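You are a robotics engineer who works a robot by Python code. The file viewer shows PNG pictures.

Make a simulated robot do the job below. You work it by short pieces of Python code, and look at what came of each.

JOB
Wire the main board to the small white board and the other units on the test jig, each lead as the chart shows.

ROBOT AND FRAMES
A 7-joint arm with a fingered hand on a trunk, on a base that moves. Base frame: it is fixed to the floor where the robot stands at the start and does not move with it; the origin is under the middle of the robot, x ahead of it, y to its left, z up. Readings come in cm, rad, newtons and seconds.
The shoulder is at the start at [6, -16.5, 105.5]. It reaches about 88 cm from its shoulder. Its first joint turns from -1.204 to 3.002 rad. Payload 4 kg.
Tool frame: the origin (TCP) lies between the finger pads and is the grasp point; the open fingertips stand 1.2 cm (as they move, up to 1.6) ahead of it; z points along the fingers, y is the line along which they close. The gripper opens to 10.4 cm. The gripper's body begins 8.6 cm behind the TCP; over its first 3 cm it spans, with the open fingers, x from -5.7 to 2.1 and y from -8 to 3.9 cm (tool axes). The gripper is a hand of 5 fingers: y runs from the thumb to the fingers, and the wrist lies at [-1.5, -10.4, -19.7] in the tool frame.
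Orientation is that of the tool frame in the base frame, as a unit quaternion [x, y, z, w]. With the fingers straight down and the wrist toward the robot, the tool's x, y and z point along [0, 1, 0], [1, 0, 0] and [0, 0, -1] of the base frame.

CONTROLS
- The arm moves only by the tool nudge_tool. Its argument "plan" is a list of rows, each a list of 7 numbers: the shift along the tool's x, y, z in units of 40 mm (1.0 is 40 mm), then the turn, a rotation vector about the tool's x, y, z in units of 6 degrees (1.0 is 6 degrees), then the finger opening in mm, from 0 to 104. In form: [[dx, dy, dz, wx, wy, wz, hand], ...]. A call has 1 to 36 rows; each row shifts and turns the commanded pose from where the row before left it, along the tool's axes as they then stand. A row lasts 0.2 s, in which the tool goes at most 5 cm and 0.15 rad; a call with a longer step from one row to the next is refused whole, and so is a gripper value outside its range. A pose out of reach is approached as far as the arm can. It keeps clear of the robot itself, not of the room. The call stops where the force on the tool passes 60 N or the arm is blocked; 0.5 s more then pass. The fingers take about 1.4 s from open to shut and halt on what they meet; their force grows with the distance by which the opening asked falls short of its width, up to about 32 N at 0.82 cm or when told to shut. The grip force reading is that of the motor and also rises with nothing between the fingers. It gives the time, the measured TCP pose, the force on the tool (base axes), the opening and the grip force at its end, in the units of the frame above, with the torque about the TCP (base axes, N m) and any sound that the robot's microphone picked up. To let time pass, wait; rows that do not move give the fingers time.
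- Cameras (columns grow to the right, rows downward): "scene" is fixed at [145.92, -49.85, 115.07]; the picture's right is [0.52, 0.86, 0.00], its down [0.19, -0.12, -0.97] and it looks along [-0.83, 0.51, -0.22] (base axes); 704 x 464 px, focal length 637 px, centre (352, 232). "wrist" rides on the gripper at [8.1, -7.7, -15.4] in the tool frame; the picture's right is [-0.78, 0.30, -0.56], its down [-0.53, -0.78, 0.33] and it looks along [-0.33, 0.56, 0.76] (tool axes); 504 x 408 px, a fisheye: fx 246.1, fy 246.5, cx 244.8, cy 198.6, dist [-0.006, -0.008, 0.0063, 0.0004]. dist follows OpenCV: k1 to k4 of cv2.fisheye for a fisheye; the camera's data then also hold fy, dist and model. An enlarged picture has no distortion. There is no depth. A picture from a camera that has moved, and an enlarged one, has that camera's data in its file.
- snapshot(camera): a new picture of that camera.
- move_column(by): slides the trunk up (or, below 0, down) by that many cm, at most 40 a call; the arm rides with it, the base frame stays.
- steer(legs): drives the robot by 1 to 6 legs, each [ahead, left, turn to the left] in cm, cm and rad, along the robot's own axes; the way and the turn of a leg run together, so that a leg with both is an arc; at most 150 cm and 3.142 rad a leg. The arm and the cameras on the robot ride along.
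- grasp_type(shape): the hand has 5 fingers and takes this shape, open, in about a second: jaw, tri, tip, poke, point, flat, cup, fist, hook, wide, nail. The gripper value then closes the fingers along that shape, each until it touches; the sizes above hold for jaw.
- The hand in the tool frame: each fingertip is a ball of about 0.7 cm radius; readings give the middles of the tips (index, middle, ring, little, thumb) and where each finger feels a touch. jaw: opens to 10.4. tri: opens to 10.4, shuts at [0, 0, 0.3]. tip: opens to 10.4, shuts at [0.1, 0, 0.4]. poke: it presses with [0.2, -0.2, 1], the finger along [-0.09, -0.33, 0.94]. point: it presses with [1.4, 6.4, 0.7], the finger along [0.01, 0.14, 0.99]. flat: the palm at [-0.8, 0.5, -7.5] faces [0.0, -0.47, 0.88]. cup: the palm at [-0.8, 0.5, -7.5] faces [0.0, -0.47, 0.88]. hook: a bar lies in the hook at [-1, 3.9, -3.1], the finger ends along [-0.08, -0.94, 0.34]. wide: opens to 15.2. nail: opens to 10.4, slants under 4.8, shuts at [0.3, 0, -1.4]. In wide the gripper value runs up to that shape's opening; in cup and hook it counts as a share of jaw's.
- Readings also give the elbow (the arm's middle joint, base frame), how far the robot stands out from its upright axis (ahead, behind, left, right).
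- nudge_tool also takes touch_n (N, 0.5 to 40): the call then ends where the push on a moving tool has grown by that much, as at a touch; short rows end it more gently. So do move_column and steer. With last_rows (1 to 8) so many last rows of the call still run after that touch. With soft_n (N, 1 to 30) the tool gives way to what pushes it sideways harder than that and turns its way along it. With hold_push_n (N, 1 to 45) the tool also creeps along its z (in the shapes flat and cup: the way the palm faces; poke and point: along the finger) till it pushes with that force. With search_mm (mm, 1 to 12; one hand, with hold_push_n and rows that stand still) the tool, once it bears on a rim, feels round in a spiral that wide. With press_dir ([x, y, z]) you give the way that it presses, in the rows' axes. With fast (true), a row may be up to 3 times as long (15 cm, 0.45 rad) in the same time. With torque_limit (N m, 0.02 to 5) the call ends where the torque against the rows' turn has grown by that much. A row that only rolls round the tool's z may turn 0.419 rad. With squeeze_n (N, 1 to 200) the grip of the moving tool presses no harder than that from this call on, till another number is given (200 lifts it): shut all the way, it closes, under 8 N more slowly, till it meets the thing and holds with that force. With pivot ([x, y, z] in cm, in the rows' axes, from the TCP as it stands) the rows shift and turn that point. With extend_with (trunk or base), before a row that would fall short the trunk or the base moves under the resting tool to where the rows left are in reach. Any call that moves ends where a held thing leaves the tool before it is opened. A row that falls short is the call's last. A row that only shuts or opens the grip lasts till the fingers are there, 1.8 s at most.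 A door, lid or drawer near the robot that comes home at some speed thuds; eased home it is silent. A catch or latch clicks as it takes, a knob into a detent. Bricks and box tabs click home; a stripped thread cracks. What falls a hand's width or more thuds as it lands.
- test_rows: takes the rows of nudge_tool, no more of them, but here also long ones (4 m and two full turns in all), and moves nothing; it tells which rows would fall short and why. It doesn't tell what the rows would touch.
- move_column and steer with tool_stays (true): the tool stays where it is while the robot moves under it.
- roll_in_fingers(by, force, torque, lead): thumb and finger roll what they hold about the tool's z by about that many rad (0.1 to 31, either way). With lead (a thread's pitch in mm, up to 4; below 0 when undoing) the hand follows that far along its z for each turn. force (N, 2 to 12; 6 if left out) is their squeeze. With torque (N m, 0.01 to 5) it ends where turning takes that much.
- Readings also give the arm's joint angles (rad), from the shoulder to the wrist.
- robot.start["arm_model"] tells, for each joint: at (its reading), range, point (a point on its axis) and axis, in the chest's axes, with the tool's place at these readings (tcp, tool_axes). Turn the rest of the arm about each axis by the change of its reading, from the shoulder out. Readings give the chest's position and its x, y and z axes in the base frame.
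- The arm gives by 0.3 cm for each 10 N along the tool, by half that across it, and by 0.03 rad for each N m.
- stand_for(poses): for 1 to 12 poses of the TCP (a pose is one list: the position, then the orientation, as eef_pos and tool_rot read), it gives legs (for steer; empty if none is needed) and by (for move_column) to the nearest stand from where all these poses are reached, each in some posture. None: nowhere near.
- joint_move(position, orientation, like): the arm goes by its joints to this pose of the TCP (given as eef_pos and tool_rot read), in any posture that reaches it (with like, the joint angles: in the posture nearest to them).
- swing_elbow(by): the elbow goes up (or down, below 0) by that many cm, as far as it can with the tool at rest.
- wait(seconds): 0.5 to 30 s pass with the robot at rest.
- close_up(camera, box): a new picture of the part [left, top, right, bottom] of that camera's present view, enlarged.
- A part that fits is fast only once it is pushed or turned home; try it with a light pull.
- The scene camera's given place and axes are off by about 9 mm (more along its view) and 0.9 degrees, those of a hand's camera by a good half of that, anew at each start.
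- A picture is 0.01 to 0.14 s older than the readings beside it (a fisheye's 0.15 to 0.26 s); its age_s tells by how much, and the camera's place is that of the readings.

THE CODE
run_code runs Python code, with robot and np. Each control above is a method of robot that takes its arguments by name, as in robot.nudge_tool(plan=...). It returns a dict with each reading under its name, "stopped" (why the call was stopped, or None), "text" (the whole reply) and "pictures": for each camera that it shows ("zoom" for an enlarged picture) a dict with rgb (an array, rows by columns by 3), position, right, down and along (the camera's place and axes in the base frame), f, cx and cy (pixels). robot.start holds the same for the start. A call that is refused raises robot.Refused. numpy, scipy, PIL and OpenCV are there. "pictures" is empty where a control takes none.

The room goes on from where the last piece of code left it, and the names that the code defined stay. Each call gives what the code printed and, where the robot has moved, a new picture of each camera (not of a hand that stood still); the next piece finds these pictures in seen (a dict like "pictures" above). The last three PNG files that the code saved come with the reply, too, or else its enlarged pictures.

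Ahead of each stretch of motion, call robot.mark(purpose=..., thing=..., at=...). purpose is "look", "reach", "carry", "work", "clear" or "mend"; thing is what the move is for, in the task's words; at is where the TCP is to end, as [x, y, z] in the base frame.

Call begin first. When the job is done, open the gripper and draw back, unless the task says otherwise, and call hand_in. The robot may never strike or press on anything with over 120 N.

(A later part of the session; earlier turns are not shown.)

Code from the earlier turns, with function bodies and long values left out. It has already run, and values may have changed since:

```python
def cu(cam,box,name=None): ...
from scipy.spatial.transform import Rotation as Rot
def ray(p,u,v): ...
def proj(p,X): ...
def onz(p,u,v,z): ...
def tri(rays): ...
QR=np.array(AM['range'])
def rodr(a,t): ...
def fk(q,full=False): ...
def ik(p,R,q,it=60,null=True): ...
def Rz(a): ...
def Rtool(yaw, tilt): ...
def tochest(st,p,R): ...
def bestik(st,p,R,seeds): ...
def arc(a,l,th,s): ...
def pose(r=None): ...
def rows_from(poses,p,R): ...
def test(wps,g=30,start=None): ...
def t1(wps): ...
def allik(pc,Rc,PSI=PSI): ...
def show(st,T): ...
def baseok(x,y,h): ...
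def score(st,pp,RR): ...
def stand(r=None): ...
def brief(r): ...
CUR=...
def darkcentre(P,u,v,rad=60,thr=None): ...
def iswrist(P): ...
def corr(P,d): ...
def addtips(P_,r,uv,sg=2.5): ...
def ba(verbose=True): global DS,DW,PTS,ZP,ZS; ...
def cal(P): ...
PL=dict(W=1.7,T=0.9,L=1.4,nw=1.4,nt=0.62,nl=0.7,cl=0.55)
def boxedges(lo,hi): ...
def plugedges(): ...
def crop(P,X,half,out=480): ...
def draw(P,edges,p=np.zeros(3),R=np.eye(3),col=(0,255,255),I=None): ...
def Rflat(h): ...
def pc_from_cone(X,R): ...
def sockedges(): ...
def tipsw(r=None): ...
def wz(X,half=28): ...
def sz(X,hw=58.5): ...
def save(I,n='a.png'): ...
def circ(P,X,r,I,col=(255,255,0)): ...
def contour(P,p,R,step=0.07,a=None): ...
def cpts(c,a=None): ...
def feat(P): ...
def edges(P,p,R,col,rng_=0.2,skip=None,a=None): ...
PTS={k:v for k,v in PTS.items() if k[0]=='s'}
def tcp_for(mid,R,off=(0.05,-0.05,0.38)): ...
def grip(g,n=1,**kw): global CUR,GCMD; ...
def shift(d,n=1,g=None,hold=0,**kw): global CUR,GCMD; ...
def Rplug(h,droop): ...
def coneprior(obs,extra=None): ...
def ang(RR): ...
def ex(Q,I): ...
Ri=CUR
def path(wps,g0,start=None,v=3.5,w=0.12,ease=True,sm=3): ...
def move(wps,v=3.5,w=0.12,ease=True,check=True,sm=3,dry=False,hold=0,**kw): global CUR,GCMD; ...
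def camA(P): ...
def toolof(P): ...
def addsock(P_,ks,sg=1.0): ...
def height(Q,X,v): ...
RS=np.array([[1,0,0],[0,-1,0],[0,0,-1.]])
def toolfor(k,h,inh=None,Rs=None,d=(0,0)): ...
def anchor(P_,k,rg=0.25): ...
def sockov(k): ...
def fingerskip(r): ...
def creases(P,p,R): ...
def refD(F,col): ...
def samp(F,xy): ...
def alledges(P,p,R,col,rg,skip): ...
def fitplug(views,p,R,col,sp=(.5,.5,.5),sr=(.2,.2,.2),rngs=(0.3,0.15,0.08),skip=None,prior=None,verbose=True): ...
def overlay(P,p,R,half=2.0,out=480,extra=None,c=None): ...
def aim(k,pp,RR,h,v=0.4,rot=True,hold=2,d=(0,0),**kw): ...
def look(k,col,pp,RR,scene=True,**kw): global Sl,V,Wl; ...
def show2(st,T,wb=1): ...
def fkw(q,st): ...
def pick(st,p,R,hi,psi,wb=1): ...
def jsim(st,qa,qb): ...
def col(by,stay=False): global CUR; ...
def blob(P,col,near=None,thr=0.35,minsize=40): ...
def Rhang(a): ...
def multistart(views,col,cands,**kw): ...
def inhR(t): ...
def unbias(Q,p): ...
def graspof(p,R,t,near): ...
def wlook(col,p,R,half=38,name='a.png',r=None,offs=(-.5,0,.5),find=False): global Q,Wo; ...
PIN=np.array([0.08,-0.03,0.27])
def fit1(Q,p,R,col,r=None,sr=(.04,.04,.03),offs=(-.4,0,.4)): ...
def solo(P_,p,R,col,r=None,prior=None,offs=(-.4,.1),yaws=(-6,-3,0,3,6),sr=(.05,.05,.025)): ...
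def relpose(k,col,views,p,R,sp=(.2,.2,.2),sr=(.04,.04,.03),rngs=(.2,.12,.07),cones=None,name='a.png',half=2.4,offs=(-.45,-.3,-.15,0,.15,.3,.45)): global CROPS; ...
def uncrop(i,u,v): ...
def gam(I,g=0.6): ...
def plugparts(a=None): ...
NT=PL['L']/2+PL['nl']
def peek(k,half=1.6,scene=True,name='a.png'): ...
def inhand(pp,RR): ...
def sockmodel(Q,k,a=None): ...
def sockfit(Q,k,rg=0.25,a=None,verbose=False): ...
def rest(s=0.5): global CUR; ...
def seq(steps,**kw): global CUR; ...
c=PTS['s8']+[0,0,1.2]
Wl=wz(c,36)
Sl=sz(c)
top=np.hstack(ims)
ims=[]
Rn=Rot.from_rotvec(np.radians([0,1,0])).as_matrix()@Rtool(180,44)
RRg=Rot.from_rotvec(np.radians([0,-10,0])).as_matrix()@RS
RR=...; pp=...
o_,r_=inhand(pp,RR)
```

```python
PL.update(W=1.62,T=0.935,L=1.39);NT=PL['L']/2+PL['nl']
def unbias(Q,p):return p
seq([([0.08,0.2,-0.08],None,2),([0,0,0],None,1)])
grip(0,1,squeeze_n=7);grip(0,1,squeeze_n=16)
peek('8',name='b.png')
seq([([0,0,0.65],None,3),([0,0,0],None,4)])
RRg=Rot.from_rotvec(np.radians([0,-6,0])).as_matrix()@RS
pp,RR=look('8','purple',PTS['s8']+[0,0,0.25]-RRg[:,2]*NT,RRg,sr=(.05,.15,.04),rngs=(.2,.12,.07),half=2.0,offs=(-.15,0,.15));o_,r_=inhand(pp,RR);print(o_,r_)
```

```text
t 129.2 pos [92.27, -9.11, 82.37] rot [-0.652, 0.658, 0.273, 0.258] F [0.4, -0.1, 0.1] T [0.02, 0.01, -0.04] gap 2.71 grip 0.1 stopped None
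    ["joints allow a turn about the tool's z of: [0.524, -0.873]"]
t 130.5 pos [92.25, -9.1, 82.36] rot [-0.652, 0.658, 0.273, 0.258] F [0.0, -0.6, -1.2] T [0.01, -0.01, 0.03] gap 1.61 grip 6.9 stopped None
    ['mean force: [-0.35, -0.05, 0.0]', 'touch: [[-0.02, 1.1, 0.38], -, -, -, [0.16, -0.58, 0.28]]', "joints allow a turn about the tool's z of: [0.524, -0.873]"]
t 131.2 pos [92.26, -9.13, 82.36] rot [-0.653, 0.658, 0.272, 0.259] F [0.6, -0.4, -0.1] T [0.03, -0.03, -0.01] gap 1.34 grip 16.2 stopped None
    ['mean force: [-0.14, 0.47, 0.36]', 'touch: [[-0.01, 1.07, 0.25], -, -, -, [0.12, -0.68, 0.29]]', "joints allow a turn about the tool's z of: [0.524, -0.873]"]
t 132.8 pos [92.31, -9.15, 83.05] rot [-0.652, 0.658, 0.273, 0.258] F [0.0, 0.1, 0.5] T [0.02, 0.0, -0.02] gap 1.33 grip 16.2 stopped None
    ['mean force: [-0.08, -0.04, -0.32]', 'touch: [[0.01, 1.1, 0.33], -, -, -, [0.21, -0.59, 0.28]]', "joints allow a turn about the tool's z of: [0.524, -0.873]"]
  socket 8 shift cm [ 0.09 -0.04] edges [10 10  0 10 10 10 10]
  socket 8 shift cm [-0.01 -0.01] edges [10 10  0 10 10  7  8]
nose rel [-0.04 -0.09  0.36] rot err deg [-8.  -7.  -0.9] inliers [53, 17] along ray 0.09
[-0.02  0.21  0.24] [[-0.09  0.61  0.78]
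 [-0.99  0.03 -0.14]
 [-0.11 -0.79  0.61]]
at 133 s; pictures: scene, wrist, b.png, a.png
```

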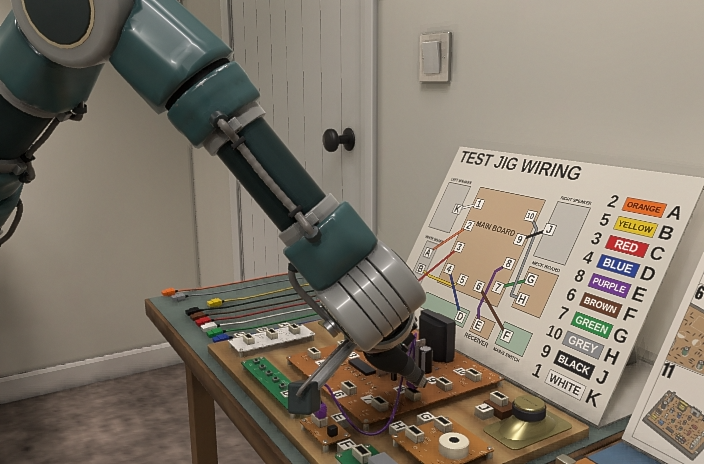

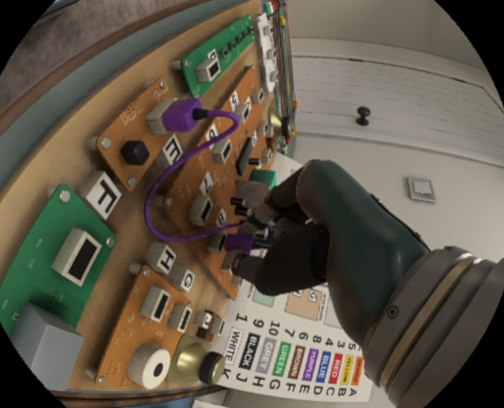

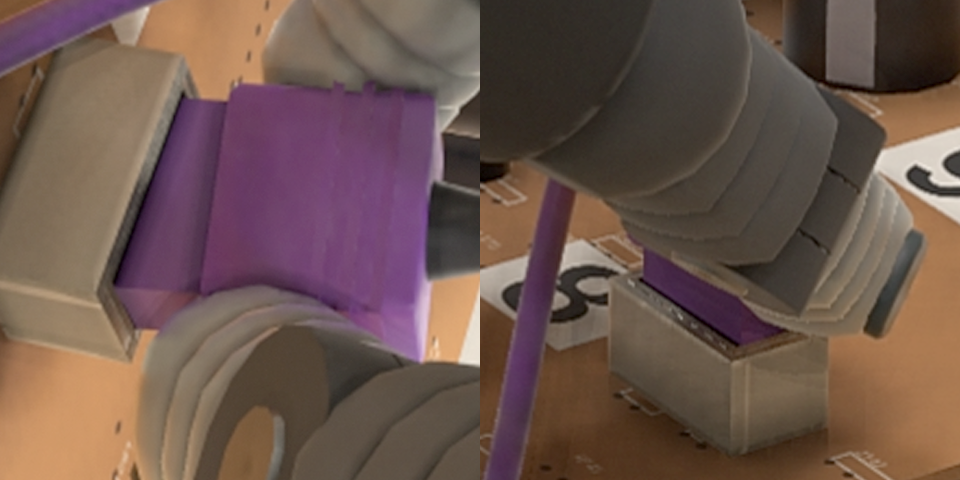

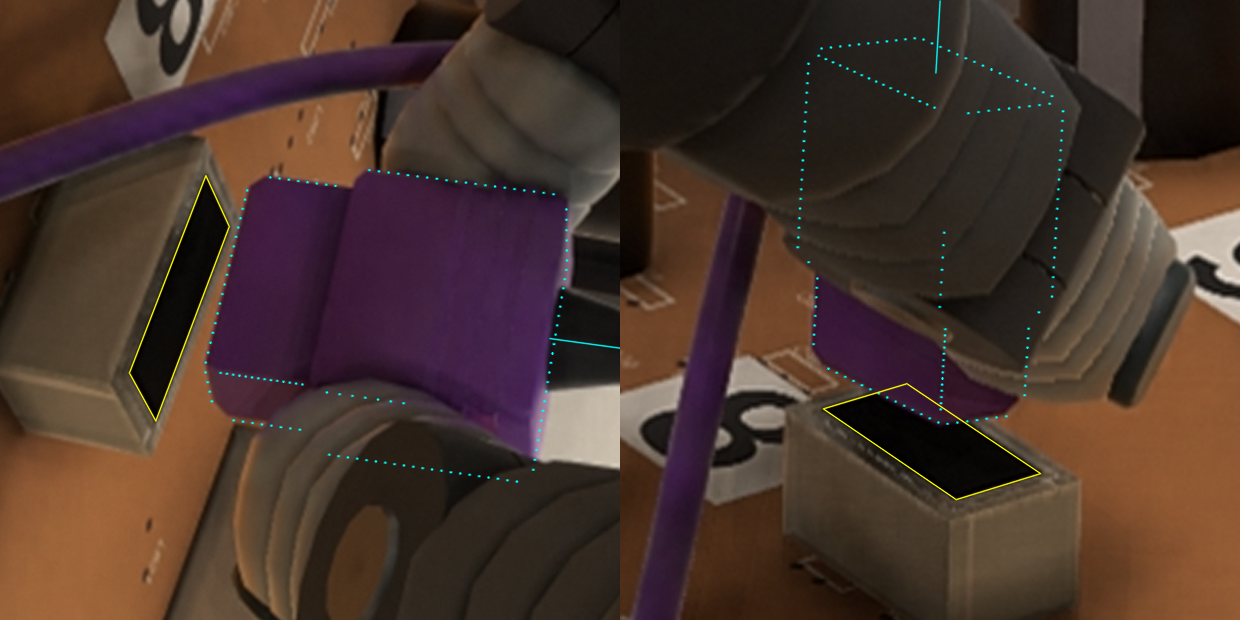

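```python
def aim(k,pp,RR,h,v=0.4,w=0.03,rot=1.0,hold=4,d=(0,0),extra=(0,0,0),**kw):
    p,R=pose();Rs=RS if RR[0,0]>0 else RS@Rz(np.pi)
    dR=Rot.from_rotvec(Rot.from_matrix(Rs@RR.T).as_rotvec()*rot+np.radians(extra)).as_matrix();nose=pp+RR[:,2]*NT;tgt=PTS['s'+k]+[d[0],d[1],h]
    move([(tgt+dR@(p-nose),dR@R,0)],v=v,w=w,ease=False,check=False,hold=hold,**kw)
    return tgt-(dR@RR)[:,2]*NT,dR@RR
pp,RR=aim('8',pp,RR,0.22,extra=(-1,2,0),d=(-0.03,0))
pp,RR=look('8','purple',pp,RR,sr=(.06,.06,.04),rngs=(.15,.1,.07),half=1.8,offs=(-.15,0,.15))
```

```text
t 135.1 pos [92.45, -9.27, 82.79] rot [-0.619, 0.652, 0.364, 0.243] F [0.4, 0.0, -0.1] T [0.02, -0.02, -0.01] gap 1.33 grip 16.5 stopped None
    ['mean force: [-0.01, -0.06, 0.17]', 'touch: [[-0.04, 1.09, 0.27], -, -, -, [0.25, -0.59, 0.31]]', "joints allow a turn about the tool's z of: [0.524, -1.222]"]
  socket 8 shift cm [ 0.   -0.06] edges [10 10  0 10 10 10 10]
  socket 8 shift cm [-0.01  0.  ] edges [ 7 10  0  5  4  0  0]
nose rel [-0.09 -0.06  0.2 ] rot err deg [-2.9  1.8  0.1] inliers [53, 12] along ray 0.02
at 135 s; pictures: scene, wrist, a.png
```

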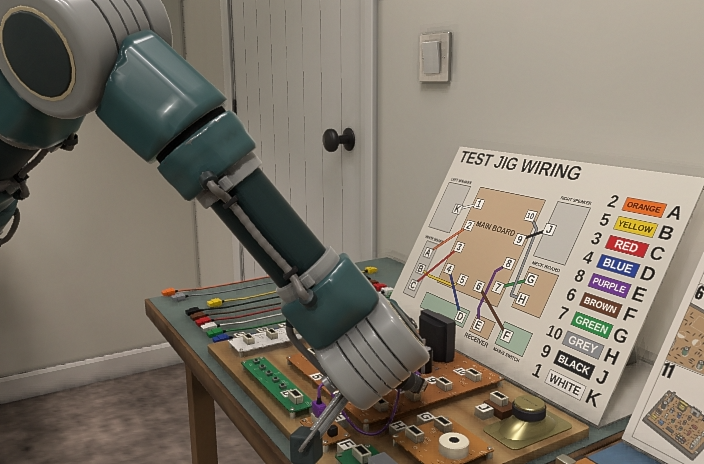

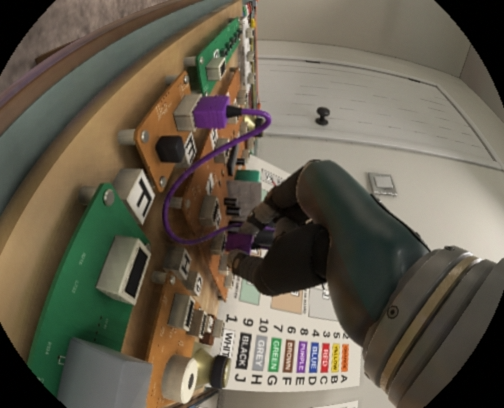

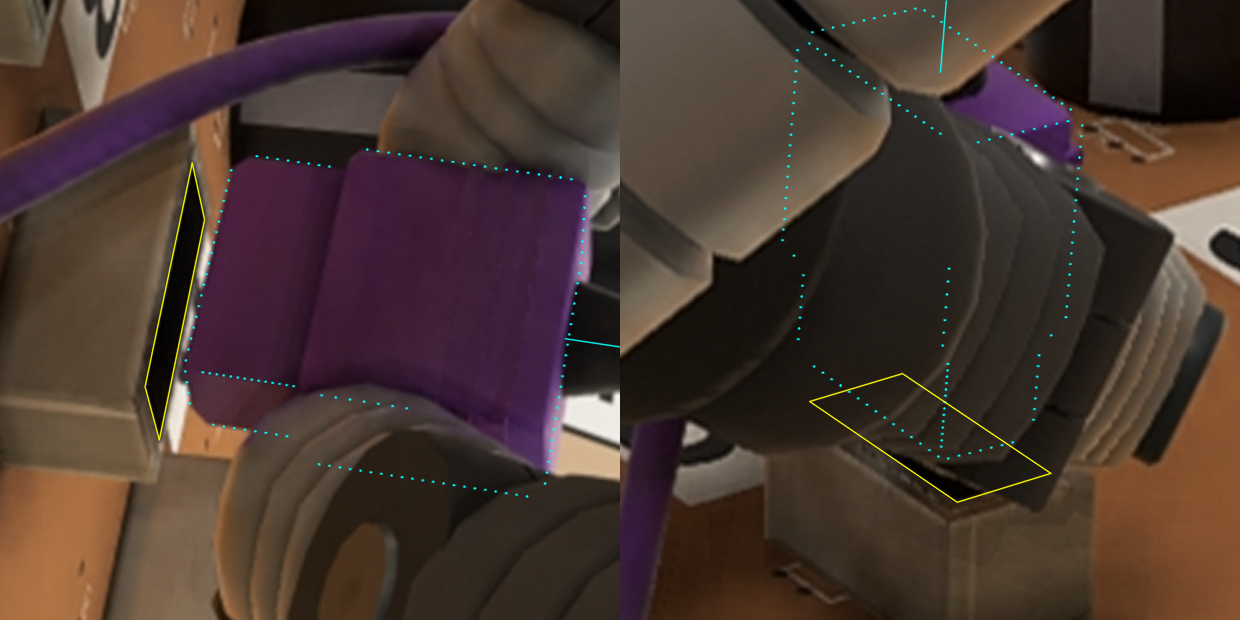

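```python
robot.mark(purpose='work',thing='purple plug into socket 8',at=(pose()[0]-[0,0,.9]).tolist())
z0=pose()[0][2]
seq([([0.04,0.02,-0.85],None,8),([0,0,0],None,3)],touch_n=5);print(pose()[0][2]-z0);peek('8')
```

```text
t 137.3 pos [92.63, -9.22, 82.3] rot [-0.619, 0.652, 0.364, 0.243] F [-0.4, 0.4, 1.1] T [-0.03, -0.02, 0.01] gap 1.3 grip 16.4 stopped stopped in row 8: the force on the tool changed by as much as was asked; the commanded pose now lies on the row's line, as far along as the tool got
    ['touch: [[-0.02, 1.15, 0.32], -, -, -, [0.05, -0.55, 0.29]]', "joints allow a turn about the tool's z of: [0.524, -1.222]", "stopped in row 8: the force on the tool changed by as much as was asked; the commanded pose now lies on the row's line, as far along as the tool got"]
-0.4900000000000091
at 137 s; pictures: scene, wrist, a.png
```

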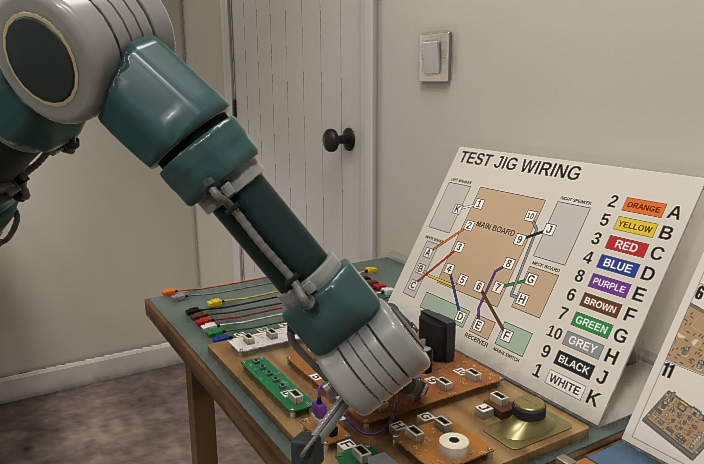

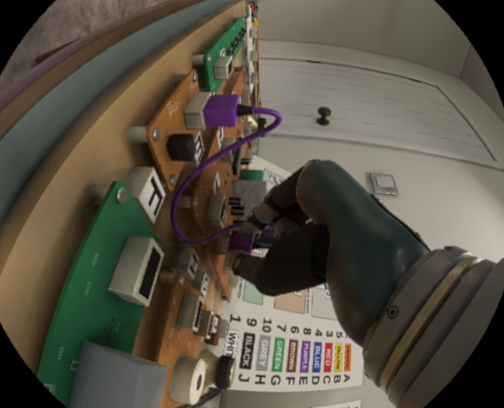

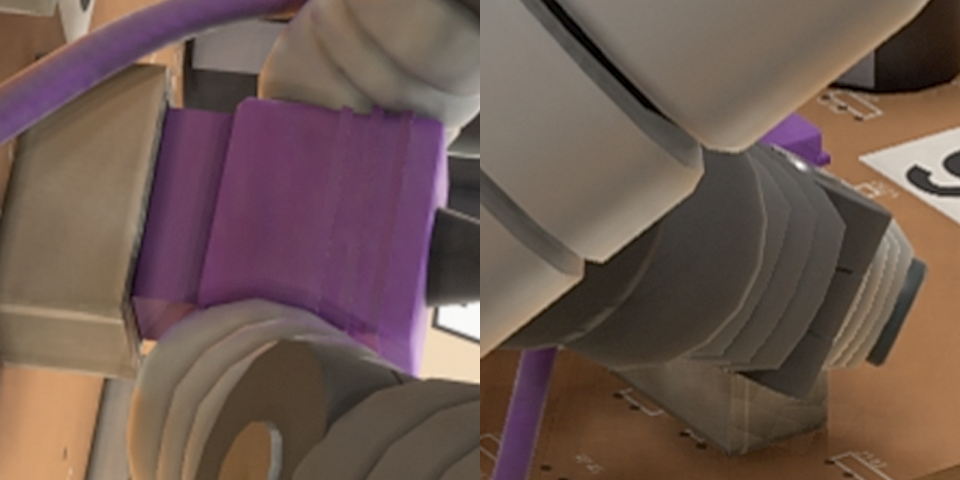

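```python
seq([([-0.03,0,-1.05],None,10),([0,0,0],None,3)],touch_n=14);print(pose()[0][2]-z0);peek('8')
```

```text
t 140.1 pos [92.52, -9.22, 81.66] rot [-0.618, 0.651, 0.366, 0.243] F [0.7, -2.4, 8.4] T [0.0, 0.02, 0.01] gap 1.29 grip 15.8 stopped None
    ['mean force: [-0.28, -1.78, 8.94]', 'touch: [[-0.08, 1.15, 0.26], -, -, -, [-0.25, -0.38, 0.16]]', "joints allow a turn about the tool's z of: [0.524, -1.396]", 'heard: snap']
-1.1300000000000097
at 140 s; pictures: scene, wrist, a.png
```

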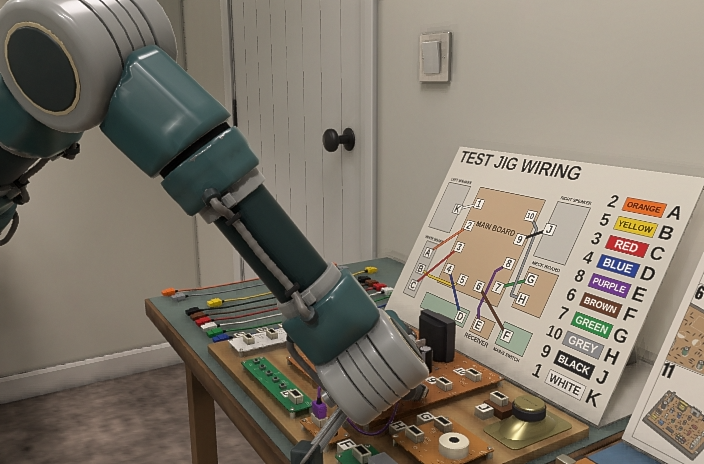

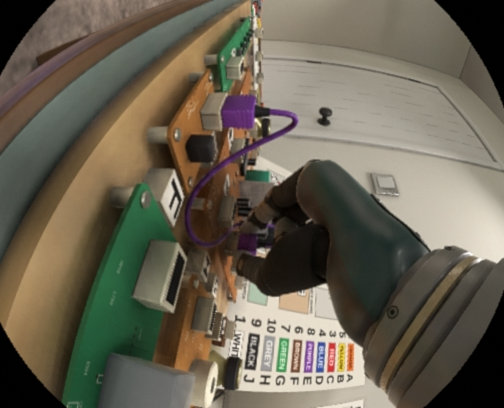

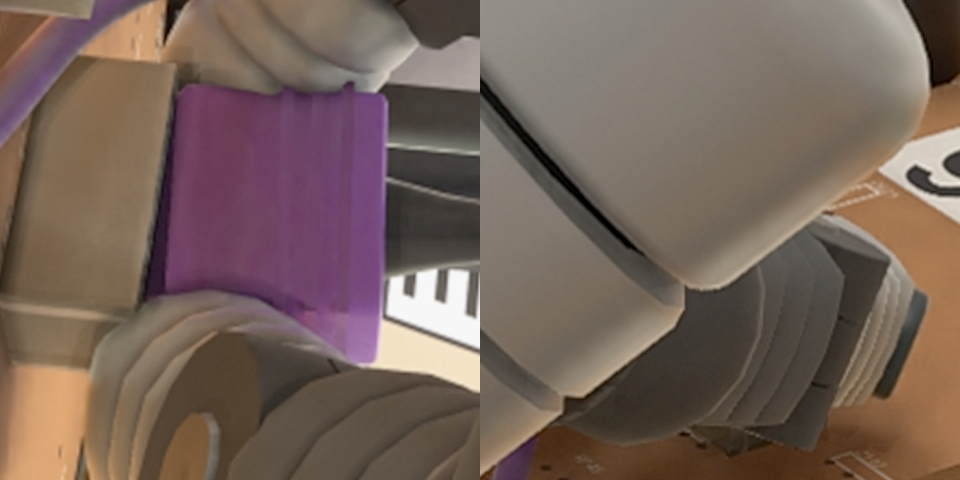

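```python
seq([([0.03,0.08,0.85],None,5),([0,0,0],None,4)]);peek('8',scene=False)
```

```text
t 141.9 pos [92.64, -9.23, 81.86] rot [-0.619, 0.652, 0.364, 0.243] F [0.7, -0.4, -3.9] T [0.01, -0.02, 0.02] gap 1.27 grip 15.8 stopped None
    ['mean force: [0.93, -0.42, -2.77]', 'touch: [[0.04, 1.1, 0.29], -, -, -, [0.1, -0.45, 0.36]]', "joints allow a turn about the tool's z of: [0.524, -1.222]"]
at 142 s; pictures: scene, wrist, a.png
```

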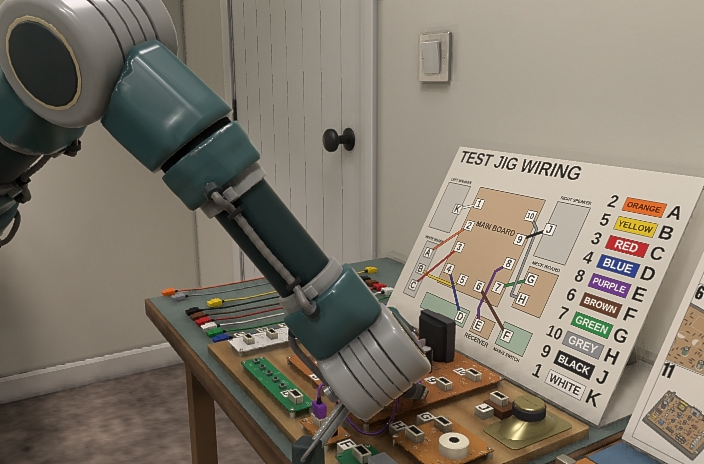

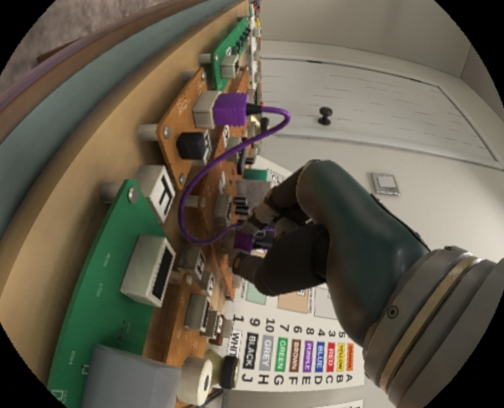

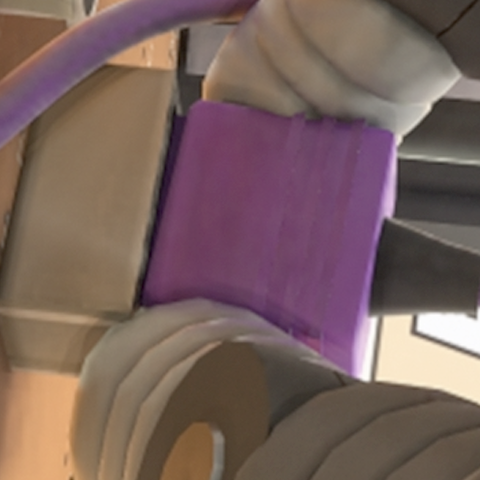

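```python
robot.mark(purpose='clear',thing='purple plug in socket 8',at=[93,-20,96])
seq([([0,0,-0.35],None,2)]);grip(24,1)
p,R=pose()
move([(p-R[:,2]*3+[0,0,1],R,26),([92,-20,96],Rtool(180,40),26)],v=2.5,hold=2);print(CUR['joint angles'])
def greedy(q,st,poses,gain=0.0,wts=None):
    q=np.array(q,float);out=[];mid=QR.mean(1);half=(QR[:,1]-QR[:,0])/2;W=np.diag(wts if wts is not None else np.ones(7))
    for p,R,_ in poses:
        pc,Rc=tochest(st,p,R)
        for it in range(4):
            a,b,ps,axs=fk(q,True);e=np.r_[(pc-a)/100,Rot.from_matrix(Rc@b.T).as_rotvec()];J=np.vstack([np.cross(axs,a-ps).T/100,axs.T])
            Ji=W@J.T@np.linalg.inv(J@W@J.T+1e-5*np.eye(6));dq=Ji@e*(1/(4-it) if it<3 else 1)
            u=(q-mid)/half;dq+=(np.eye(7)-Ji@J)@(-gain*u**3)
            q=q+dq
        out.append(q.copy())
    return np.array(out)
st0=(50.12,-58.87,90.26,125.3);qa=[1.323,0.342,-2.215,1.628,-0.827,0.438,2.299]
ps=path([([42,-22,92],Rtool(180,-18),0),([43,-18,112],Rtool(180,-8),0),([72,-23,112],Rtool(180,0),0),([99,-35,108],Rtool(180,15),0)],0,start=pose(Ri),v=3.2,sm=5)
for g in (0,0.005,0.02):print(g,greedy(qa,st0,ps,g)[-1])
print('real [1.897, 2.098, -1.62, 1.777, -0.988, 1.773, 1.323]')
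Sp=cu('scene',[270,330,470,462],'a.png')
```

```text
t 142.6 pos [92.67, -9.28, 81.8] rot [-0.62, 0.651, 0.365, 0.243] F [0.7, -2.6, 2.1] T [-0.02, -0.02, 0.02] gap 1.27 grip 16.7 stopped None
    ['touch: [[-0.01, 1.13, 0.33], -, -, -, [0.19, -0.52, 0.28]]', "joints allow a turn about the tool's z of: [0.524, -1.396]"]
t 143.7 pos [92.59, -9.1, 81.61] rot [-0.62, 0.652, 0.364, 0.243] F [-0.2, -0.8, -0.6] T [0.01, -0.02, -0.01] gap 2.49 grip 0.0 stopped None
    ['mean force: [0.11, -0.78, 1.37]', "joints allow a turn about the tool's z of: [0.524, -1.396]"]
NOT MOVED: 12 would fall short: row 7, 8, 9, 10 (row 7: joint 2, 7 at its end (1 is at the shoulder); short by 0.7 cm and 0.017 rad; another posture of the arm reaches the last pose; with extend_with the robot looks for a place from which the rows are in reach)
fingertips a
[-0.553, 2.258, -0.548, 1.576, -2.204, -1.166, 2.866]
0 [ 2.41  2.15 -1.84  1.76 -1.17  2.01  1.43]
0.005 [ 2.25  2.12 -1.79  1.76 -1.11  1.93  1.39]
0.02 [ 1.92  2.1  -1.65  1.76 -1.    1.77  1.3 ]
real [1.897, 2.098, -1.62, 1.777, -0.988, 1.773, 1.323]
at 144 s; pictures: scene, wrist, a.png
```

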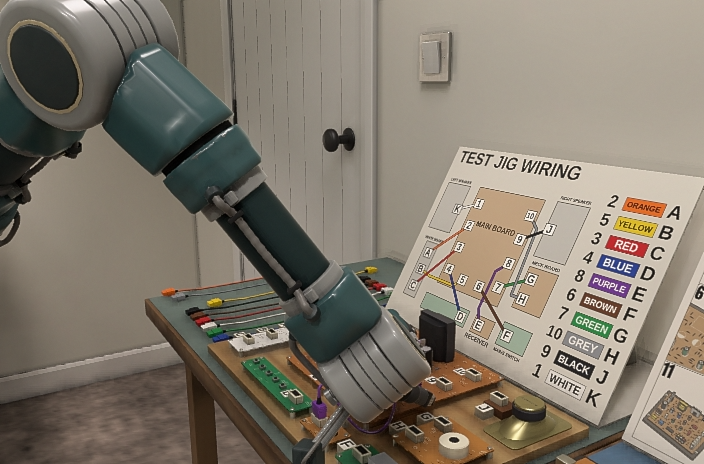

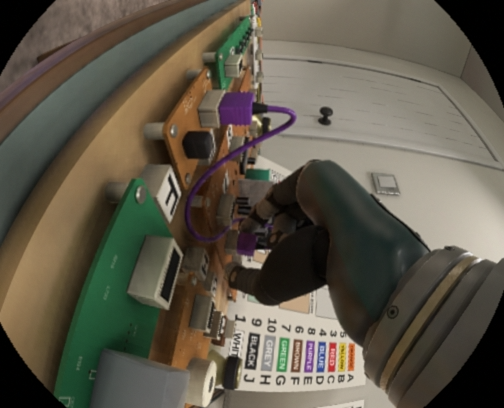

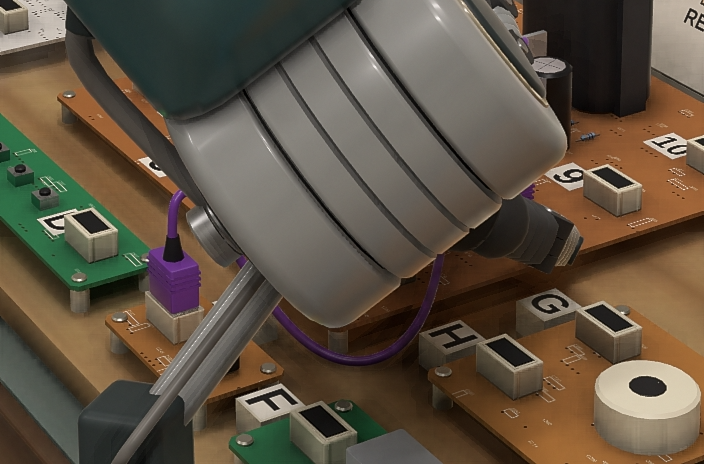

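```python
import time
S=robot.snapshot(camera='scene')['pictures']['scene'];W=robot.snapshot(camera='wrist')['pictures']['wrist']
save(S['rgb'],'a.png');save(W['rgb'],'b.png')
Z=cu('scene',[60,170,460,434]);save(Z['rgb'],'c.png')
print(CUR['text']);print(QR)
```

```text
t: 143.7
eef_pos: [92.59, -9.1, 81.61]
tool_rot: [-0.62, 0.652, 0.364, 0.243]
wrist_force: [-0.2, -0.8, -0.6]
mean force: [0.11, -0.78, 1.37]
wrist_torque: [0.01, -0.02, -0.01]
finger_gap: 2.49
grip_force: 0.0
shape: tip
fingertips: [[-0.04, 1.89, 0.39], [-0.97, -0.36, -4.86], [-2.55, -0.69, -5.53], [-3.58, -0.83, -6.16], [0.09, -2.15, 0.26]]
joint angles: [-0.553, 2.258, -0.548, 1.576, -2.204, -1.166, 2.866]
elbow: [93.69, -40.57, 117.58]
joints allow a turn about the tool's z of: [0.524, -1.396]
trunk travel left (down, up): [-50.5, 40.5]
robot x, y, heading: [49.81, -59.04, 1.581]
stands out: [51.3, 24.0, 24.0, 61.9]
chest position: [50.53, -58.74, 101.04]
chest axes: [[-0.0048, 1.0, -0.0017], [-1.0, -0.0048, 0.004], [0.004, 0.0017, 1.0]]
[[-1.15  2.97]
 [-0.4   2.57]
 [-2.57  2.57]
 [ 0.03  2.51]
 [-2.86  2.86]
 [-2.01  2.01]
 [-3.    3.  ]]
at 144 s; pictures: a.png, b.png, c.png
```

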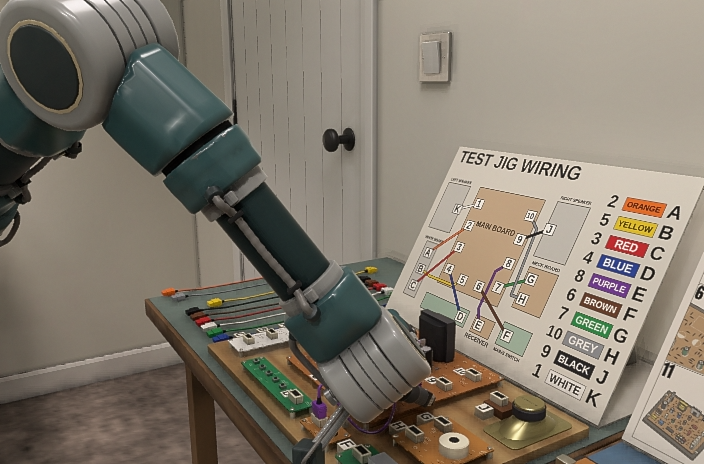

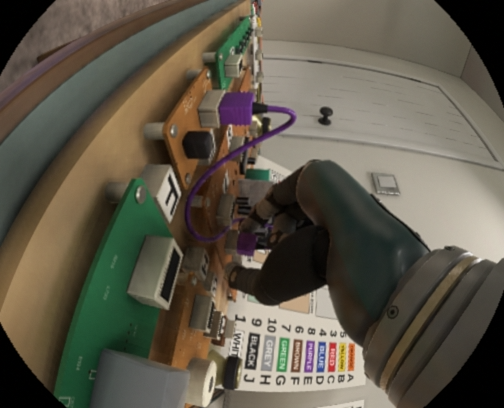

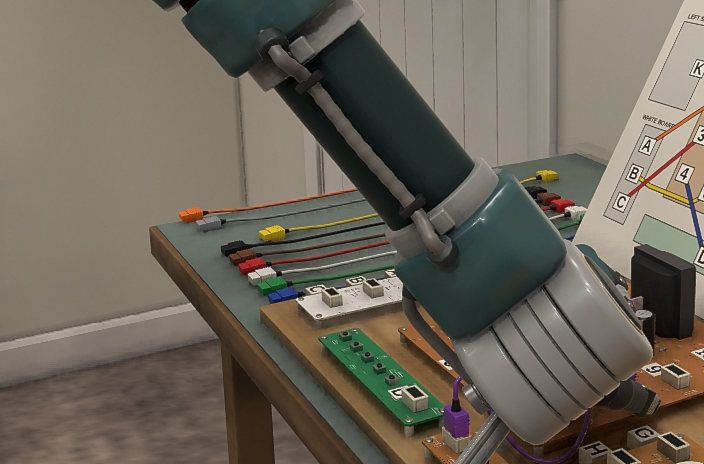

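```python
st=stand();q=np.array(CUR['joint angles']);p,R=pose()
print(st);print(fkw(q,st)[2].round(1))
for d in (2.5,3.5,5):
    print(d,t1([(p-R[:,2]*d+[0,0,0.5],R)]))
T={'pick':([39,-20.4,79.3],Rtool(180,-38)),'edge':([39,-27.5,77],Rtool(180,-25)),'top':([42,-15,112],Rtool(180,20)),'mid':([70,-25,112],Rtool(180,43)),'front':([100,-32,105],Rtool(180,43)),'s10':([92.3,-.1,82],Rtool(180,43)),'hang':([100,-27,72],Rtool(180,58)),'H':([99.4,-14.1,82],Rtool(180,58))}
for s in [(50.5,-58.7,90.3,125),(50.5,-58.7,90.3,138),(50.5,-66,90.3,130),(65,-62,90.3,125),(40,-62,90.3,125)]:
    show2(s,T)
```

```text
(50.53, -58.74, np.float64(90.27501762954039), 101.04)
[[ 60.  -52.9 101. ]
 [ 67.  -52.8 101. ]
 [ 74.8 -49.4 106.5]
 [ 93.9 -40.4 117.8]
 [ 98.7 -34.4 110.8]
 [105.8 -23.2  93.5]
 [101.9 -19.9  91.4]]
2.5 every row is in reach
3.5 every row is in reach
5 every row is in reach
stand [ 50.5 -58.7  90.3 125. ]
  pick | 123455556664310.... | ...................
  edge | 33444433345320..... | ...................
   top | ..011100......11... | ...................
   mid | ................... | ...................
 front | ....1220..........0 | ....112223333333222
   s10 | 455678999999742.... | ...................
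  hang | 1123455677777888863 | ......0.......0....
     H | 2334567888899972... | ...................
stand [ 50.5 -58.7  90.3 138. ]
  pick | 11222222222220..... | ...................
  edge | 33455566654310..... | ...................
   top | 12343210...0220.... | ...................
   mid | ................... | ...................
 front | ...013421.........2 | .....00123345556655
   s10 out
  hang out
     H | 3333333333333333332 | ...................
stand [ 50.5 -66.   90.3 130. ]
  pick out
  edge | 23445566665421..... | ...................
   top | 0123432221111210... | ...................
   mid | .00000000.......... | .........0000000...
 front | ...123431........12 | ...0123345555554433
   s10 out
  hang | 2222222222222222222 | ...................
     H | 455666666666666420. | ...................
stand [ 65.  -62.   90.3 125. ]
  pick out
  edge | 01223333332210..... | ...................
   top | .012210.......02100 | ...................
   mid | ................... | ...................
 front | ..012221..........0 | ....001222222221100
   s10 | 567899999998520.... | ...................
  hang | 234567665555689951. | .............1.....
     H | 356789888899961.... | ...................
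stand [ 40.  -62.   90.3 125. ]
  pick | 001234567775310.... | ...................
  edge | 11345666666421..... | ...................
   top | ..013333333421..... | ...........110.....
   mid | ..122222..........0 | ....022222222210...
 front | ....0122..........1 | ....012345565555444
   s10 out
  hang out
     H out
at 144 s; pictures: scene, wrist
```

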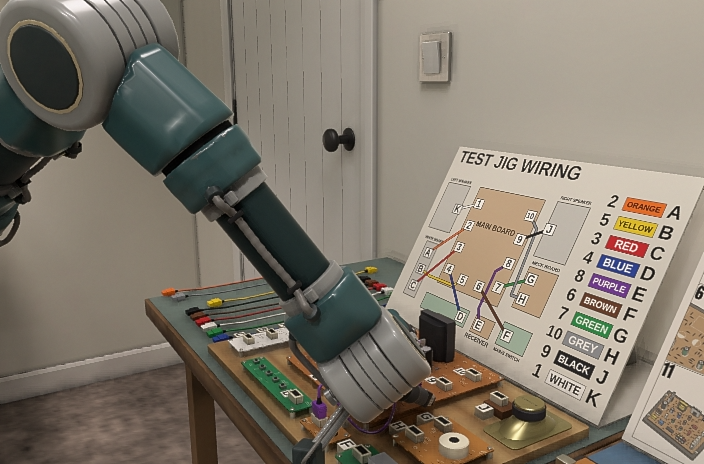

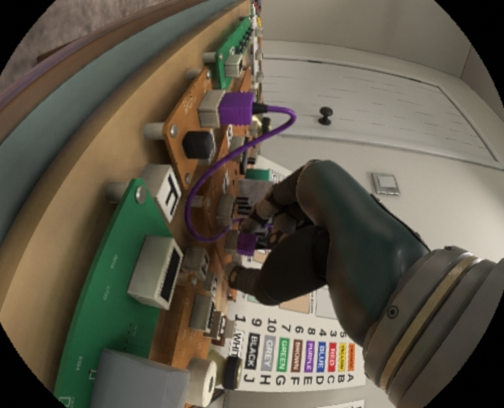

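```python
st=stand();q=np.array(CUR['joint angles']);p,R=pose()
qa=greedy(q,st,path([(p-R[:,2]*3.5+[0,0,.5],R,26)],24),0.02)[-1];print(qa)
st2=(st[0],st[1],st[2],123.)
for psi in (50,70,90):
    qb,m=pick(st2,[41,-19,92],Rtool(180,-33),False,psi);print(psi,qb,m);print(jsim(st2,qa,qb))
def sim(q,st,wps,start,verbose=True):
    ps=path(wps,0,start=start);Q_=greedy(q,st,ps,0.02);m=np.minimum(Q_-QR[:,0],QR[:,1]-Q_)
    if verbose:print('  end q',Q_[-1].round(2),'min margin',m.min(0).round(2),'max step',np.abs(np.diff(Q_,axis=0)).max(0).round(2),'elbow',fkw(Q_[-1],st)[2][3].round(0))
    return Q_[-1]
qb,m=pick(st2,[41,-19,92],Rtool(180,-33),False,70)
s0=(np.array([41,-19,92.]),Rtool(180,-33))
q1=sim(qb,st2,[([39,-20.4,79.3],Rtool(180,-38),0),([39,-27.5,77],Rtool(180,-25),0),([39,-20,92],Rtool(180,-15),0)],s0)
st3=(st[0],st[1],st[2],141.)
for tm in (-15,0,15):
    q2=sim(q1,st3,[([45,-24,111],Rtool(180,-15),0),([72,-30,109],Rtool(180,tm),0),([100,-34,102],Rtool(180,35),0)],(np.array([39,-20,110.]),Rtool(180,-15)))
```

```text
[-0.44  2.31 -0.68  1.64 -2.21 -1.22  2.86]
50 [ 0.84  0.31 -0.97  1.51 -1.5   1.51  2.75] 0.2517236320724976
[[ 93. -12. 106. 102. -29. 108.  93. -42. 142.]
 [100. -11. 101. 102. -30. 103.  98. -47. 137.]
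 [104. -11.  93. 100. -29.  97. 100. -50. 129.]
 [100. -11.  84.  94. -27.  92. 101. -51. 121.]
 [ 91. -10.  77.  86. -24.  89.  99. -49. 113.]
 [ 77.  -9.  74.  76. -20.  90.  96. -45. 107.]
 [ 62. -10.  77.  66. -18.  94.  90. -39. 102.]
 [ 49. -14.  84.  56. -16. 101.  83. -33. 101.]
 [ 41. -19.  92.  49. -17. 109.  76. -27. 102.]]
70 [ 1.07  0.4  -1.31  1.51 -1.24  1.27  2.7 ] 0.30060861460798183
[[ 93. -12. 106. 102. -29. 108.  93. -42. 142.]
 [101. -11. 102. 103. -30. 103.  97. -48. 137.]
 [105. -12.  95. 100. -30.  97. 100. -51. 130.]
 [101. -12.  85.  95. -28.  92. 101. -51. 122.]
 [ 91. -10.  78.  86. -24.  90. 100. -49. 115.]
 [ 77.  -8.  75.  76. -20.  90.  97. -44. 109.]
 [ 61.  -9.  78.  66. -17.  95.  92. -37. 106.]
 [ 49. -13.  84.  57. -16. 101.  86. -30. 105.]
 [ 41. -19.  92.  49. -17. 109.  78. -24. 108.]]
90 [ 1.32  0.42 -1.68  1.51 -0.95  1.05  2.58] 0.42273597281851494
[[ 93. -12. 106. 102. -29. 108.  93. -42. 142.]
 [102. -12. 103. 103. -31. 103.  97. -48. 137.]
 [106. -13.  95. 101. -31.  97. 100. -51. 130.]
 [102. -12.  85.  95. -28.  92. 101. -52. 122.]
 [ 91. -10.  78.  86. -24.  89. 100. -48. 115.]
 [ 75.  -8.  76.  75. -20.  91.  97. -42. 110.]
 [ 59.  -8.  79.  65. -17.  95.  92. -35. 109.]
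 [ 47. -13.  85.  56. -16. 102.  86. -28. 110.]
 [ 41. -19.  92.  49. -17. 109.  79. -22. 115.]]
  end q [ 1.15  0.45 -1.43  1.77 -1.52  1.05  2.84] min margin [1.82 0.71 1.04 0.74 1.3  0.75 0.16] max step [0.06 0.05 0.04 0.14 0.11 0.1  0.09] elbow [ 80. -24. 110.]
  end q [ 1.19  1.9  -2.1   1.57 -0.19  0.92  0.03] min margin [1.78 0.65 0.46 0.35 1.34 0.94 0.14] max step [0.09 0.1  0.13 0.12 0.15 0.08 0.27] elbow [100. -62. 144.]
  end q [ 1.25  1.91 -2.13  1.57 -0.23  0.93  0.06] min margin [1.72 0.63 0.43 0.22 1.34 0.96 0.14] max step [0.07 0.12 0.1  0.12 0.14 0.07 0.26] elbow [100. -62. 143.]
  end q [ 1.33  1.93 -2.18  1.57 -0.29  0.94  0.1 ] min margin [1.64 0.59 0.39 0.1  1.22 0.96 0.14] max step [0.07 0.14 0.1  0.13 0.2  0.09 0.3 ] elbow [ 99. -63. 142.]
at 144 s; pictures: none, as the robot has not moved
```

```python
s1=(np.array([39,-20,110.]),Rtool(180,-15))
for name,wps in {
 'A':[([45,-32,108],Rtool(180,-10),0),([70,-34,98],Rtool(180,20),0),([99,-33,96],Rtool(180,43),0)],
 'B':[([45,-32,108],Rtool(180,0),0),([70,-34,92],Rtool(180,35),0),([99,-33,92],Rtool(180,43),0)],
 'C':[([45,-20,111],Rtool(180,0),0),([75,-18,112],Rtool(180,25),0),([99,-30,105],Rtool(180,43),0)],
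 'D':[([45,-32,108],Rtool(180,-15),0),([70,-34,92],Rtool(180,-5),0),([99,-33,96],Rtool(180,43),0)]}.items():
    print(name);q2=sim(q1,st3,wps,s1)
    pe=np.array(wps[-1][0],float)-[0,0,0]
    for dz in (14,):
        s4=(st[0],st[1],st[2],141.-dz);q3=sim(q2,s4,[([96,-14,90],Rtool(180,43),0),([92.3,-.1,82],Rtool(180,43),0)],(pe-[0,0,dz],Rtool(180,43)))
print('base moves')
for bx in (65,75,85):
    s5=(bx,st[1],st[2],141.);d=np.array([bx-st[0],0,0])
    q2=sim(q1,s5,[([99,-32,104],Rtool(180,43),0)],(s1[0]+d,s1[1]))
    s6=(bx,st[1],st[2],127.);q3=sim(q2,s6,[([96,-14,90],Rtool(180,43),0),([92.3,-.1,82],Rtool(180,43),0)],(np.array([99,-32,90.]),Rtool(180,43)))
    q4=sim(q3,s6,[([95,-12,90],Rtool(180,43),0),([97,-32,84],Rtool(180,43),0),([97,-27,76],Rtool(180,30),0),([99.4,-14.1,82],Rtool(180,50),0)],(np.array([92.3,-.1,82.]),Rtool(180,43)))
```

```text
A
  end q [ 1.28  1.7  -2.48  1.44  0.29  0.93 -0.48] min margin [ 1.67  0.77  0.09  0.08  0.59  0.97 -0.09] max step [0.22 0.13 0.26 0.13 1.54 0.15 1.61] elbow [101. -56. 140.]
  end q [ 1.06  1.04 -1.82  0.87 -0.    0.83  0.16] min margin [1.71 0.87 0.15 0.84 2.6  1.09 2.55] max step [0.04 0.11 0.1  0.13 0.07 0.04 0.11] elbow [ 95. -36. 117.]
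B
  end q [-0.99  1.41 -0.16  1.32 -2.93 -0.93  2.69] min margin [-0.08  0.88  1.02  0.05 -0.84  0.98 -0.41] max step [0.43 0.12 0.46 0.16 0.35 0.16 0.23] elbow [100. -56. 136.]
  end q [-1.69  2.37  0.19  0.87 -2.08 -1.02  2.89] min margin [-0.53  0.2   2.28  0.84 -0.    0.98  0.11] max step [0.16 0.1  0.1  0.13 0.11 0.03 0.04] elbow [ 90. -29. 122.]
C
  end q [ 1.24  1.92 -2.06  1.62 -0.15  0.9  -0.02] min margin [1.73 0.64 0.5  0.28 1.11 0.97 0.13] max step [0.06 0.11 0.11 0.11 0.19 0.08 0.28] elbow [100. -62. 143.]
  end q [ 1.04  1.04 -1.78  0.87 -0.03  0.83  0.17] min margin [1.74 0.67 0.52 0.84 2.73 1.12 2.83] max step [0.03 0.11 0.04 0.13 0.03 0.03 0.04] elbow [ 95. -37. 117.]
D
  end q [ 0.49  1.65 -1.8   1.44  0.46  0.97 -0.59] min margin [ 1.6   0.87  0.76  0.26  1.07  0.97 -0.02] max step [0.07 0.09 0.08 0.12 0.38 0.15 0.47] elbow [101. -53. 141.]
  end q [ 0.81  1.04 -1.32  0.87 -0.4   0.86  0.34] min margin [1.65 0.91 0.8  0.84 2.43 1.06 2.44] max step [0.04 0.11 0.08 0.13 0.11 0.05 0.14] elbow [ 95. -39. 114.]
base moves
  end q [ 1.49  2.08 -2.32  2.1  -0.52  0.52  0.22] min margin [1.47 0.48 0.24 0.11 0.93 0.97 0.15] max step [0.35 0.14 0.35 0.12 0.64 0.15 0.77] elbow [112. -68. 141.]
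  end q [ 1.19  1.02 -1.96  1.33  0.12  0.38  0.11] min margin [1.42 0.52 0.25 0.42 2.36 1.51 2.68] max step [0.1  0.11 0.09 0.12 0.14 0.05 0.09] elbow [109. -35. 119.]
  end q [ 1.08  1.38 -2.06  1.6   0.59  0.51 -0.62] min margin [1.59 0.84 0.17 0.5  2.27 1.49 2.36] max step [0.07 0.12 0.09 0.13 0.16 0.04 0.22] elbow [114. -46. 122.]
  end q [ 1.43  1.92 -2.45  2.35 -3.39 -0.12  3.08] min margin [ 1.54  0.64  0.12  0.03 -0.67  0.98 -0.4 ] max step [0.53 0.15 0.61 0.13 0.68 0.19 0.5 ] elbow [124. -63. 141.]
  end q [ 1.29  0.88 -2.11  1.49 -2.32 -0.16  2.66] min margin [ 1.07  0.69 -0.17  0.18 -0.4   1.85  0.01] max step [0.89 0.11 0.95 0.13 0.14 0.05 0.08] elbow [116. -31. 120.]
  end q [ 0.49  1.3  -1.36  1.82 -2.49 -0.19  2.35] min margin [0.15 1.11 0.46 0.3  0.02 1.82 0.32] max step [0.7  0.11 0.63 0.13 0.28 0.06 0.19] elbow [124. -47. 118.]
  end q [ 0.09  1.51 -1.28  2.51 -3.9   0.42  3.61] min margin [ 1.24  0.89  1.07 -0.03 -1.04  0.98 -0.61] max step [0.22 0.13 0.07 0.15 0.4  0.14 0.27] elbow [135. -52. 137.]
  end q [ 0.84  0.77 -1.43  1.55 -2.13  0.25  2.18] min margin [ 1.25  1.08  1.13  0.02 -0.93  1.6  -0.54] max step [0.12 0.08 0.05 0.14 0.3  0.04 0.23] elbow [124. -33. 110.]
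  end q [ 0.04  1.01 -0.78  1.94 -2.38  0.2   2.01] min margin [ 0.63  1.2   1.19  0.18 -0.15  1.54  0.41] max step [0.22 0.07 0.14 0.14 0.19 0.06 0.09] elbow [130. -50. 108.]
at 144 s; pictures: none, as the robot has not moved
```

```python
def simq(q,st,wps,start,gain=0.02):
    ps=path(wps,0,start=start);Q_=greedy(q,st,ps,gain);m=np.minimum(Q_-QR[:,0],QR[:,1]-Q_)
    return Q_[-1],m.min(),np.abs(np.diff(Q_,axis=0)).max(),Q_
for cz in (127,131):
    s_=(st[0],st[1],st[2],float(cz))
    for ym,tm in ((-18,25),(-10,25),(-10,0),(-18,0),(-10,43)):
        out=[]
        for psi,gain in ((50,.02),(70,.02),(90,.02),(70,0),(70,.05)):
            qb,m=pick(s_,[41,-19,92],Rtool(180,-33),False,psi)
            wps=[([39,-20.4,79.3],Rtool(180,-38),0),([39,-27.5,77],Rtool(180,-25),0),([39,-20,95],Rtool(180,-15),0),([42,-12,111],Rtool(180,-5),0),([72,ym,112],Rtool(180,tm),0),([96,-22,111],Rtool(180,35),0),([99,-33,106],Rtool(180,43),0),([98,-28,95],Rtool(180,43),0),([92.3,-.1,82],Rtool(180,43),0)]
            qe,m,ms,_=simq(qb,s_,wps,s0,gain);out.append('q2 %.2f q6 %.2f m %.2f st %.2f'%(qe[1],qe[5],m,ms))
        print(cz,ym,tm,' | '.join(out))
```

```text
127 -18 25 q2 1.04 q6 0.83 m 0.17 st 0.22 | q2 1.02 q6 0.83 m 0.17 st 0.18 | q2 0.98 q6 0.86 m -0.12 st 0.32 | q2 0.99 q6 0.85 m 0.16 st 0.19 | q2 1.04 q6 0.83 m 0.17 st 0.17
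127 -10 25 q2 1.04 q6 0.83 m 0.17 st 0.19 | q2 1.02 q6 0.83 m 0.17 st 0.15 | q2 0.99 q6 0.85 m -0.01 st 0.27 | q2 1.00 q6 0.84 m 0.16 st 0.16 | q2 1.04 q6 0.83 m 0.17 st 0.15
127 -10 0 q2 1.04 q6 0.83 m 0.17 st 0.22 | q2 1.02 q6 0.83 m 0.17 st 0.19 | q2 0.98 q6 0.85 m -0.04 st 0.29 | q2 1.00 q6 0.84 m 0.16 st 0.20 | q2 1.04 q6 0.83 m 0.17 st 0.18
127 -18 0 q2 1.04 q6 0.83 m 0.17 st 0.22 | q2 1.02 q6 0.84 m 0.17 st 0.19 | q2 0.98 q6 0.86 m -0.13 st 0.32 | q2 0.99 q6 0.85 m 0.16 st 0.20 | q2 1.04 q6 0.83 m 0.17 st 0.18
127 -10 43 q2 1.04 q6 0.83 m 0.17 st 0.22 | q2 1.02 q6 0.83 m 0.17 st 0.19 | q2 0.99 q6 0.85 m -0.00 st 0.26 | q2 1.00 q6 0.84 m 0.16 st 0.20 | q2 1.04 q6 0.83 m 0.17 st 0.19
131 -18 25 q2 0.92 q6 0.90 m 0.22 st 0.24 | q2 0.90 q6 0.91 m 0.22 st 0.19 | q2 0.85 q6 0.95 m -0.35 st 0.60 | q2 0.86 q6 0.94 m 0.07 st 0.20 | q2 0.93 q6 0.90 m 0.22 st 0.19
131 -10 25 q2 0.92 q6 0.90 m 0.22 st 0.21 | q2 0.91 q6 0.91 m 0.22 st 0.16 | q2 0.87 q6 0.94 m -0.16 st 0.37 | q2 0.88 q6 0.93 m 0.21 st 0.17 | q2 0.93 q6 0.90 m 0.22 st 0.16
131 -10 0 q2 0.92 q6 0.90 m 0.22 st 0.23 | q2 0.90 q6 0.91 m 0.22 st 0.20 | q2 0.87 q6 0.94 m -0.18 st 0.39 | q2 0.88 q6 0.93 m 0.20 st 0.21 | q2 0.93 q6 0.90 m 0.22 st 0.20
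131 -18 0 q2 0.92 q6 0.90 m 0.22 st 0.23 | q2 0.90 q6 0.91 m 0.22 st 0.20 | q2 0.85 q6 0.95 m -0.31 st 0.54 | q2 0.87 q6 0.94 m 0.11 st 0.20 | q2 0.93 q6 0.90 m 0.22 st 0.20
131 -10 43 q2 0.92 q6 0.90 m 0.22 st 0.25 | q2 0.91 q6 0.91 m 0.22 st 0.22 | q2 0.87 q6 0.94 m -0.16 st 0.37 | q2 0.88 q6 0.93 m 0.19 st 0.22 | q2 0.93 q6 0.90 m 0.22 st 0.21
at 144 s; pictures: none, as the robot has not moved
```

```python
p,R=pose()
robot.mark(purpose='clear',thing='purple lead',at=[92.6,-11.8,111])
move([(p-R[:,2]*3.5+[0,0,.5],R,24)],v=1.5)
col(27)
```

```text
t 145.1 pos [92.98, -11.97, 84.43] rot [-0.62, 0.652, 0.364, 0.243] F [-0.3, 0.1, -1.0] T [0.02, 0.01, 0.02] gap 2.33 grip 0.0 stopped None
    ["joints allow a turn about the tool's z of: [0.524, -1.222]"]
t 148.9 pos [93.12, -11.93, 111.27] rot [-0.62, 0.652, 0.363, 0.243] F [-0.6, -0.7, 0.3] T [-0.01, 0.0, -0.01] gap 2.33 grip 0.1 stopped None
   q [-0.417, 2.309, -0.688, 1.653, -2.217, -1.21, 2.866] elbow [92.71, -42.45, 147.16] chest [50.48, -58.87, 127.85]
at 149 s; pictures: scene, wrist
```

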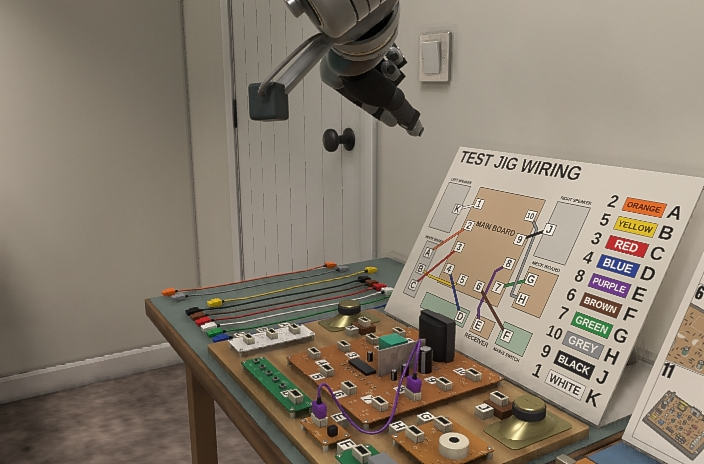

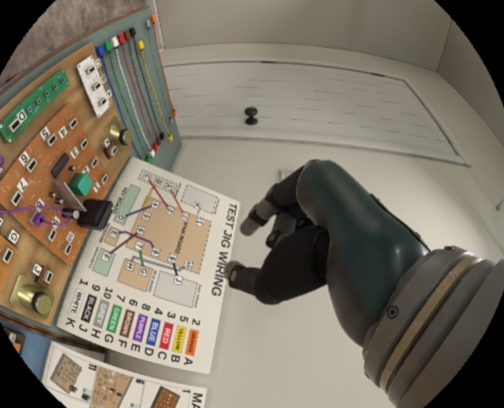

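```python
Z=cu('scene',[280,310,514,464],'a.png');Z2=cu('scene',[145,255,262,332],'b.png');Z3=cu('wrist',[0,120,150,270],'c.png')
```

```text
at 149 s; pictures: a.png, b.png, c.png
```

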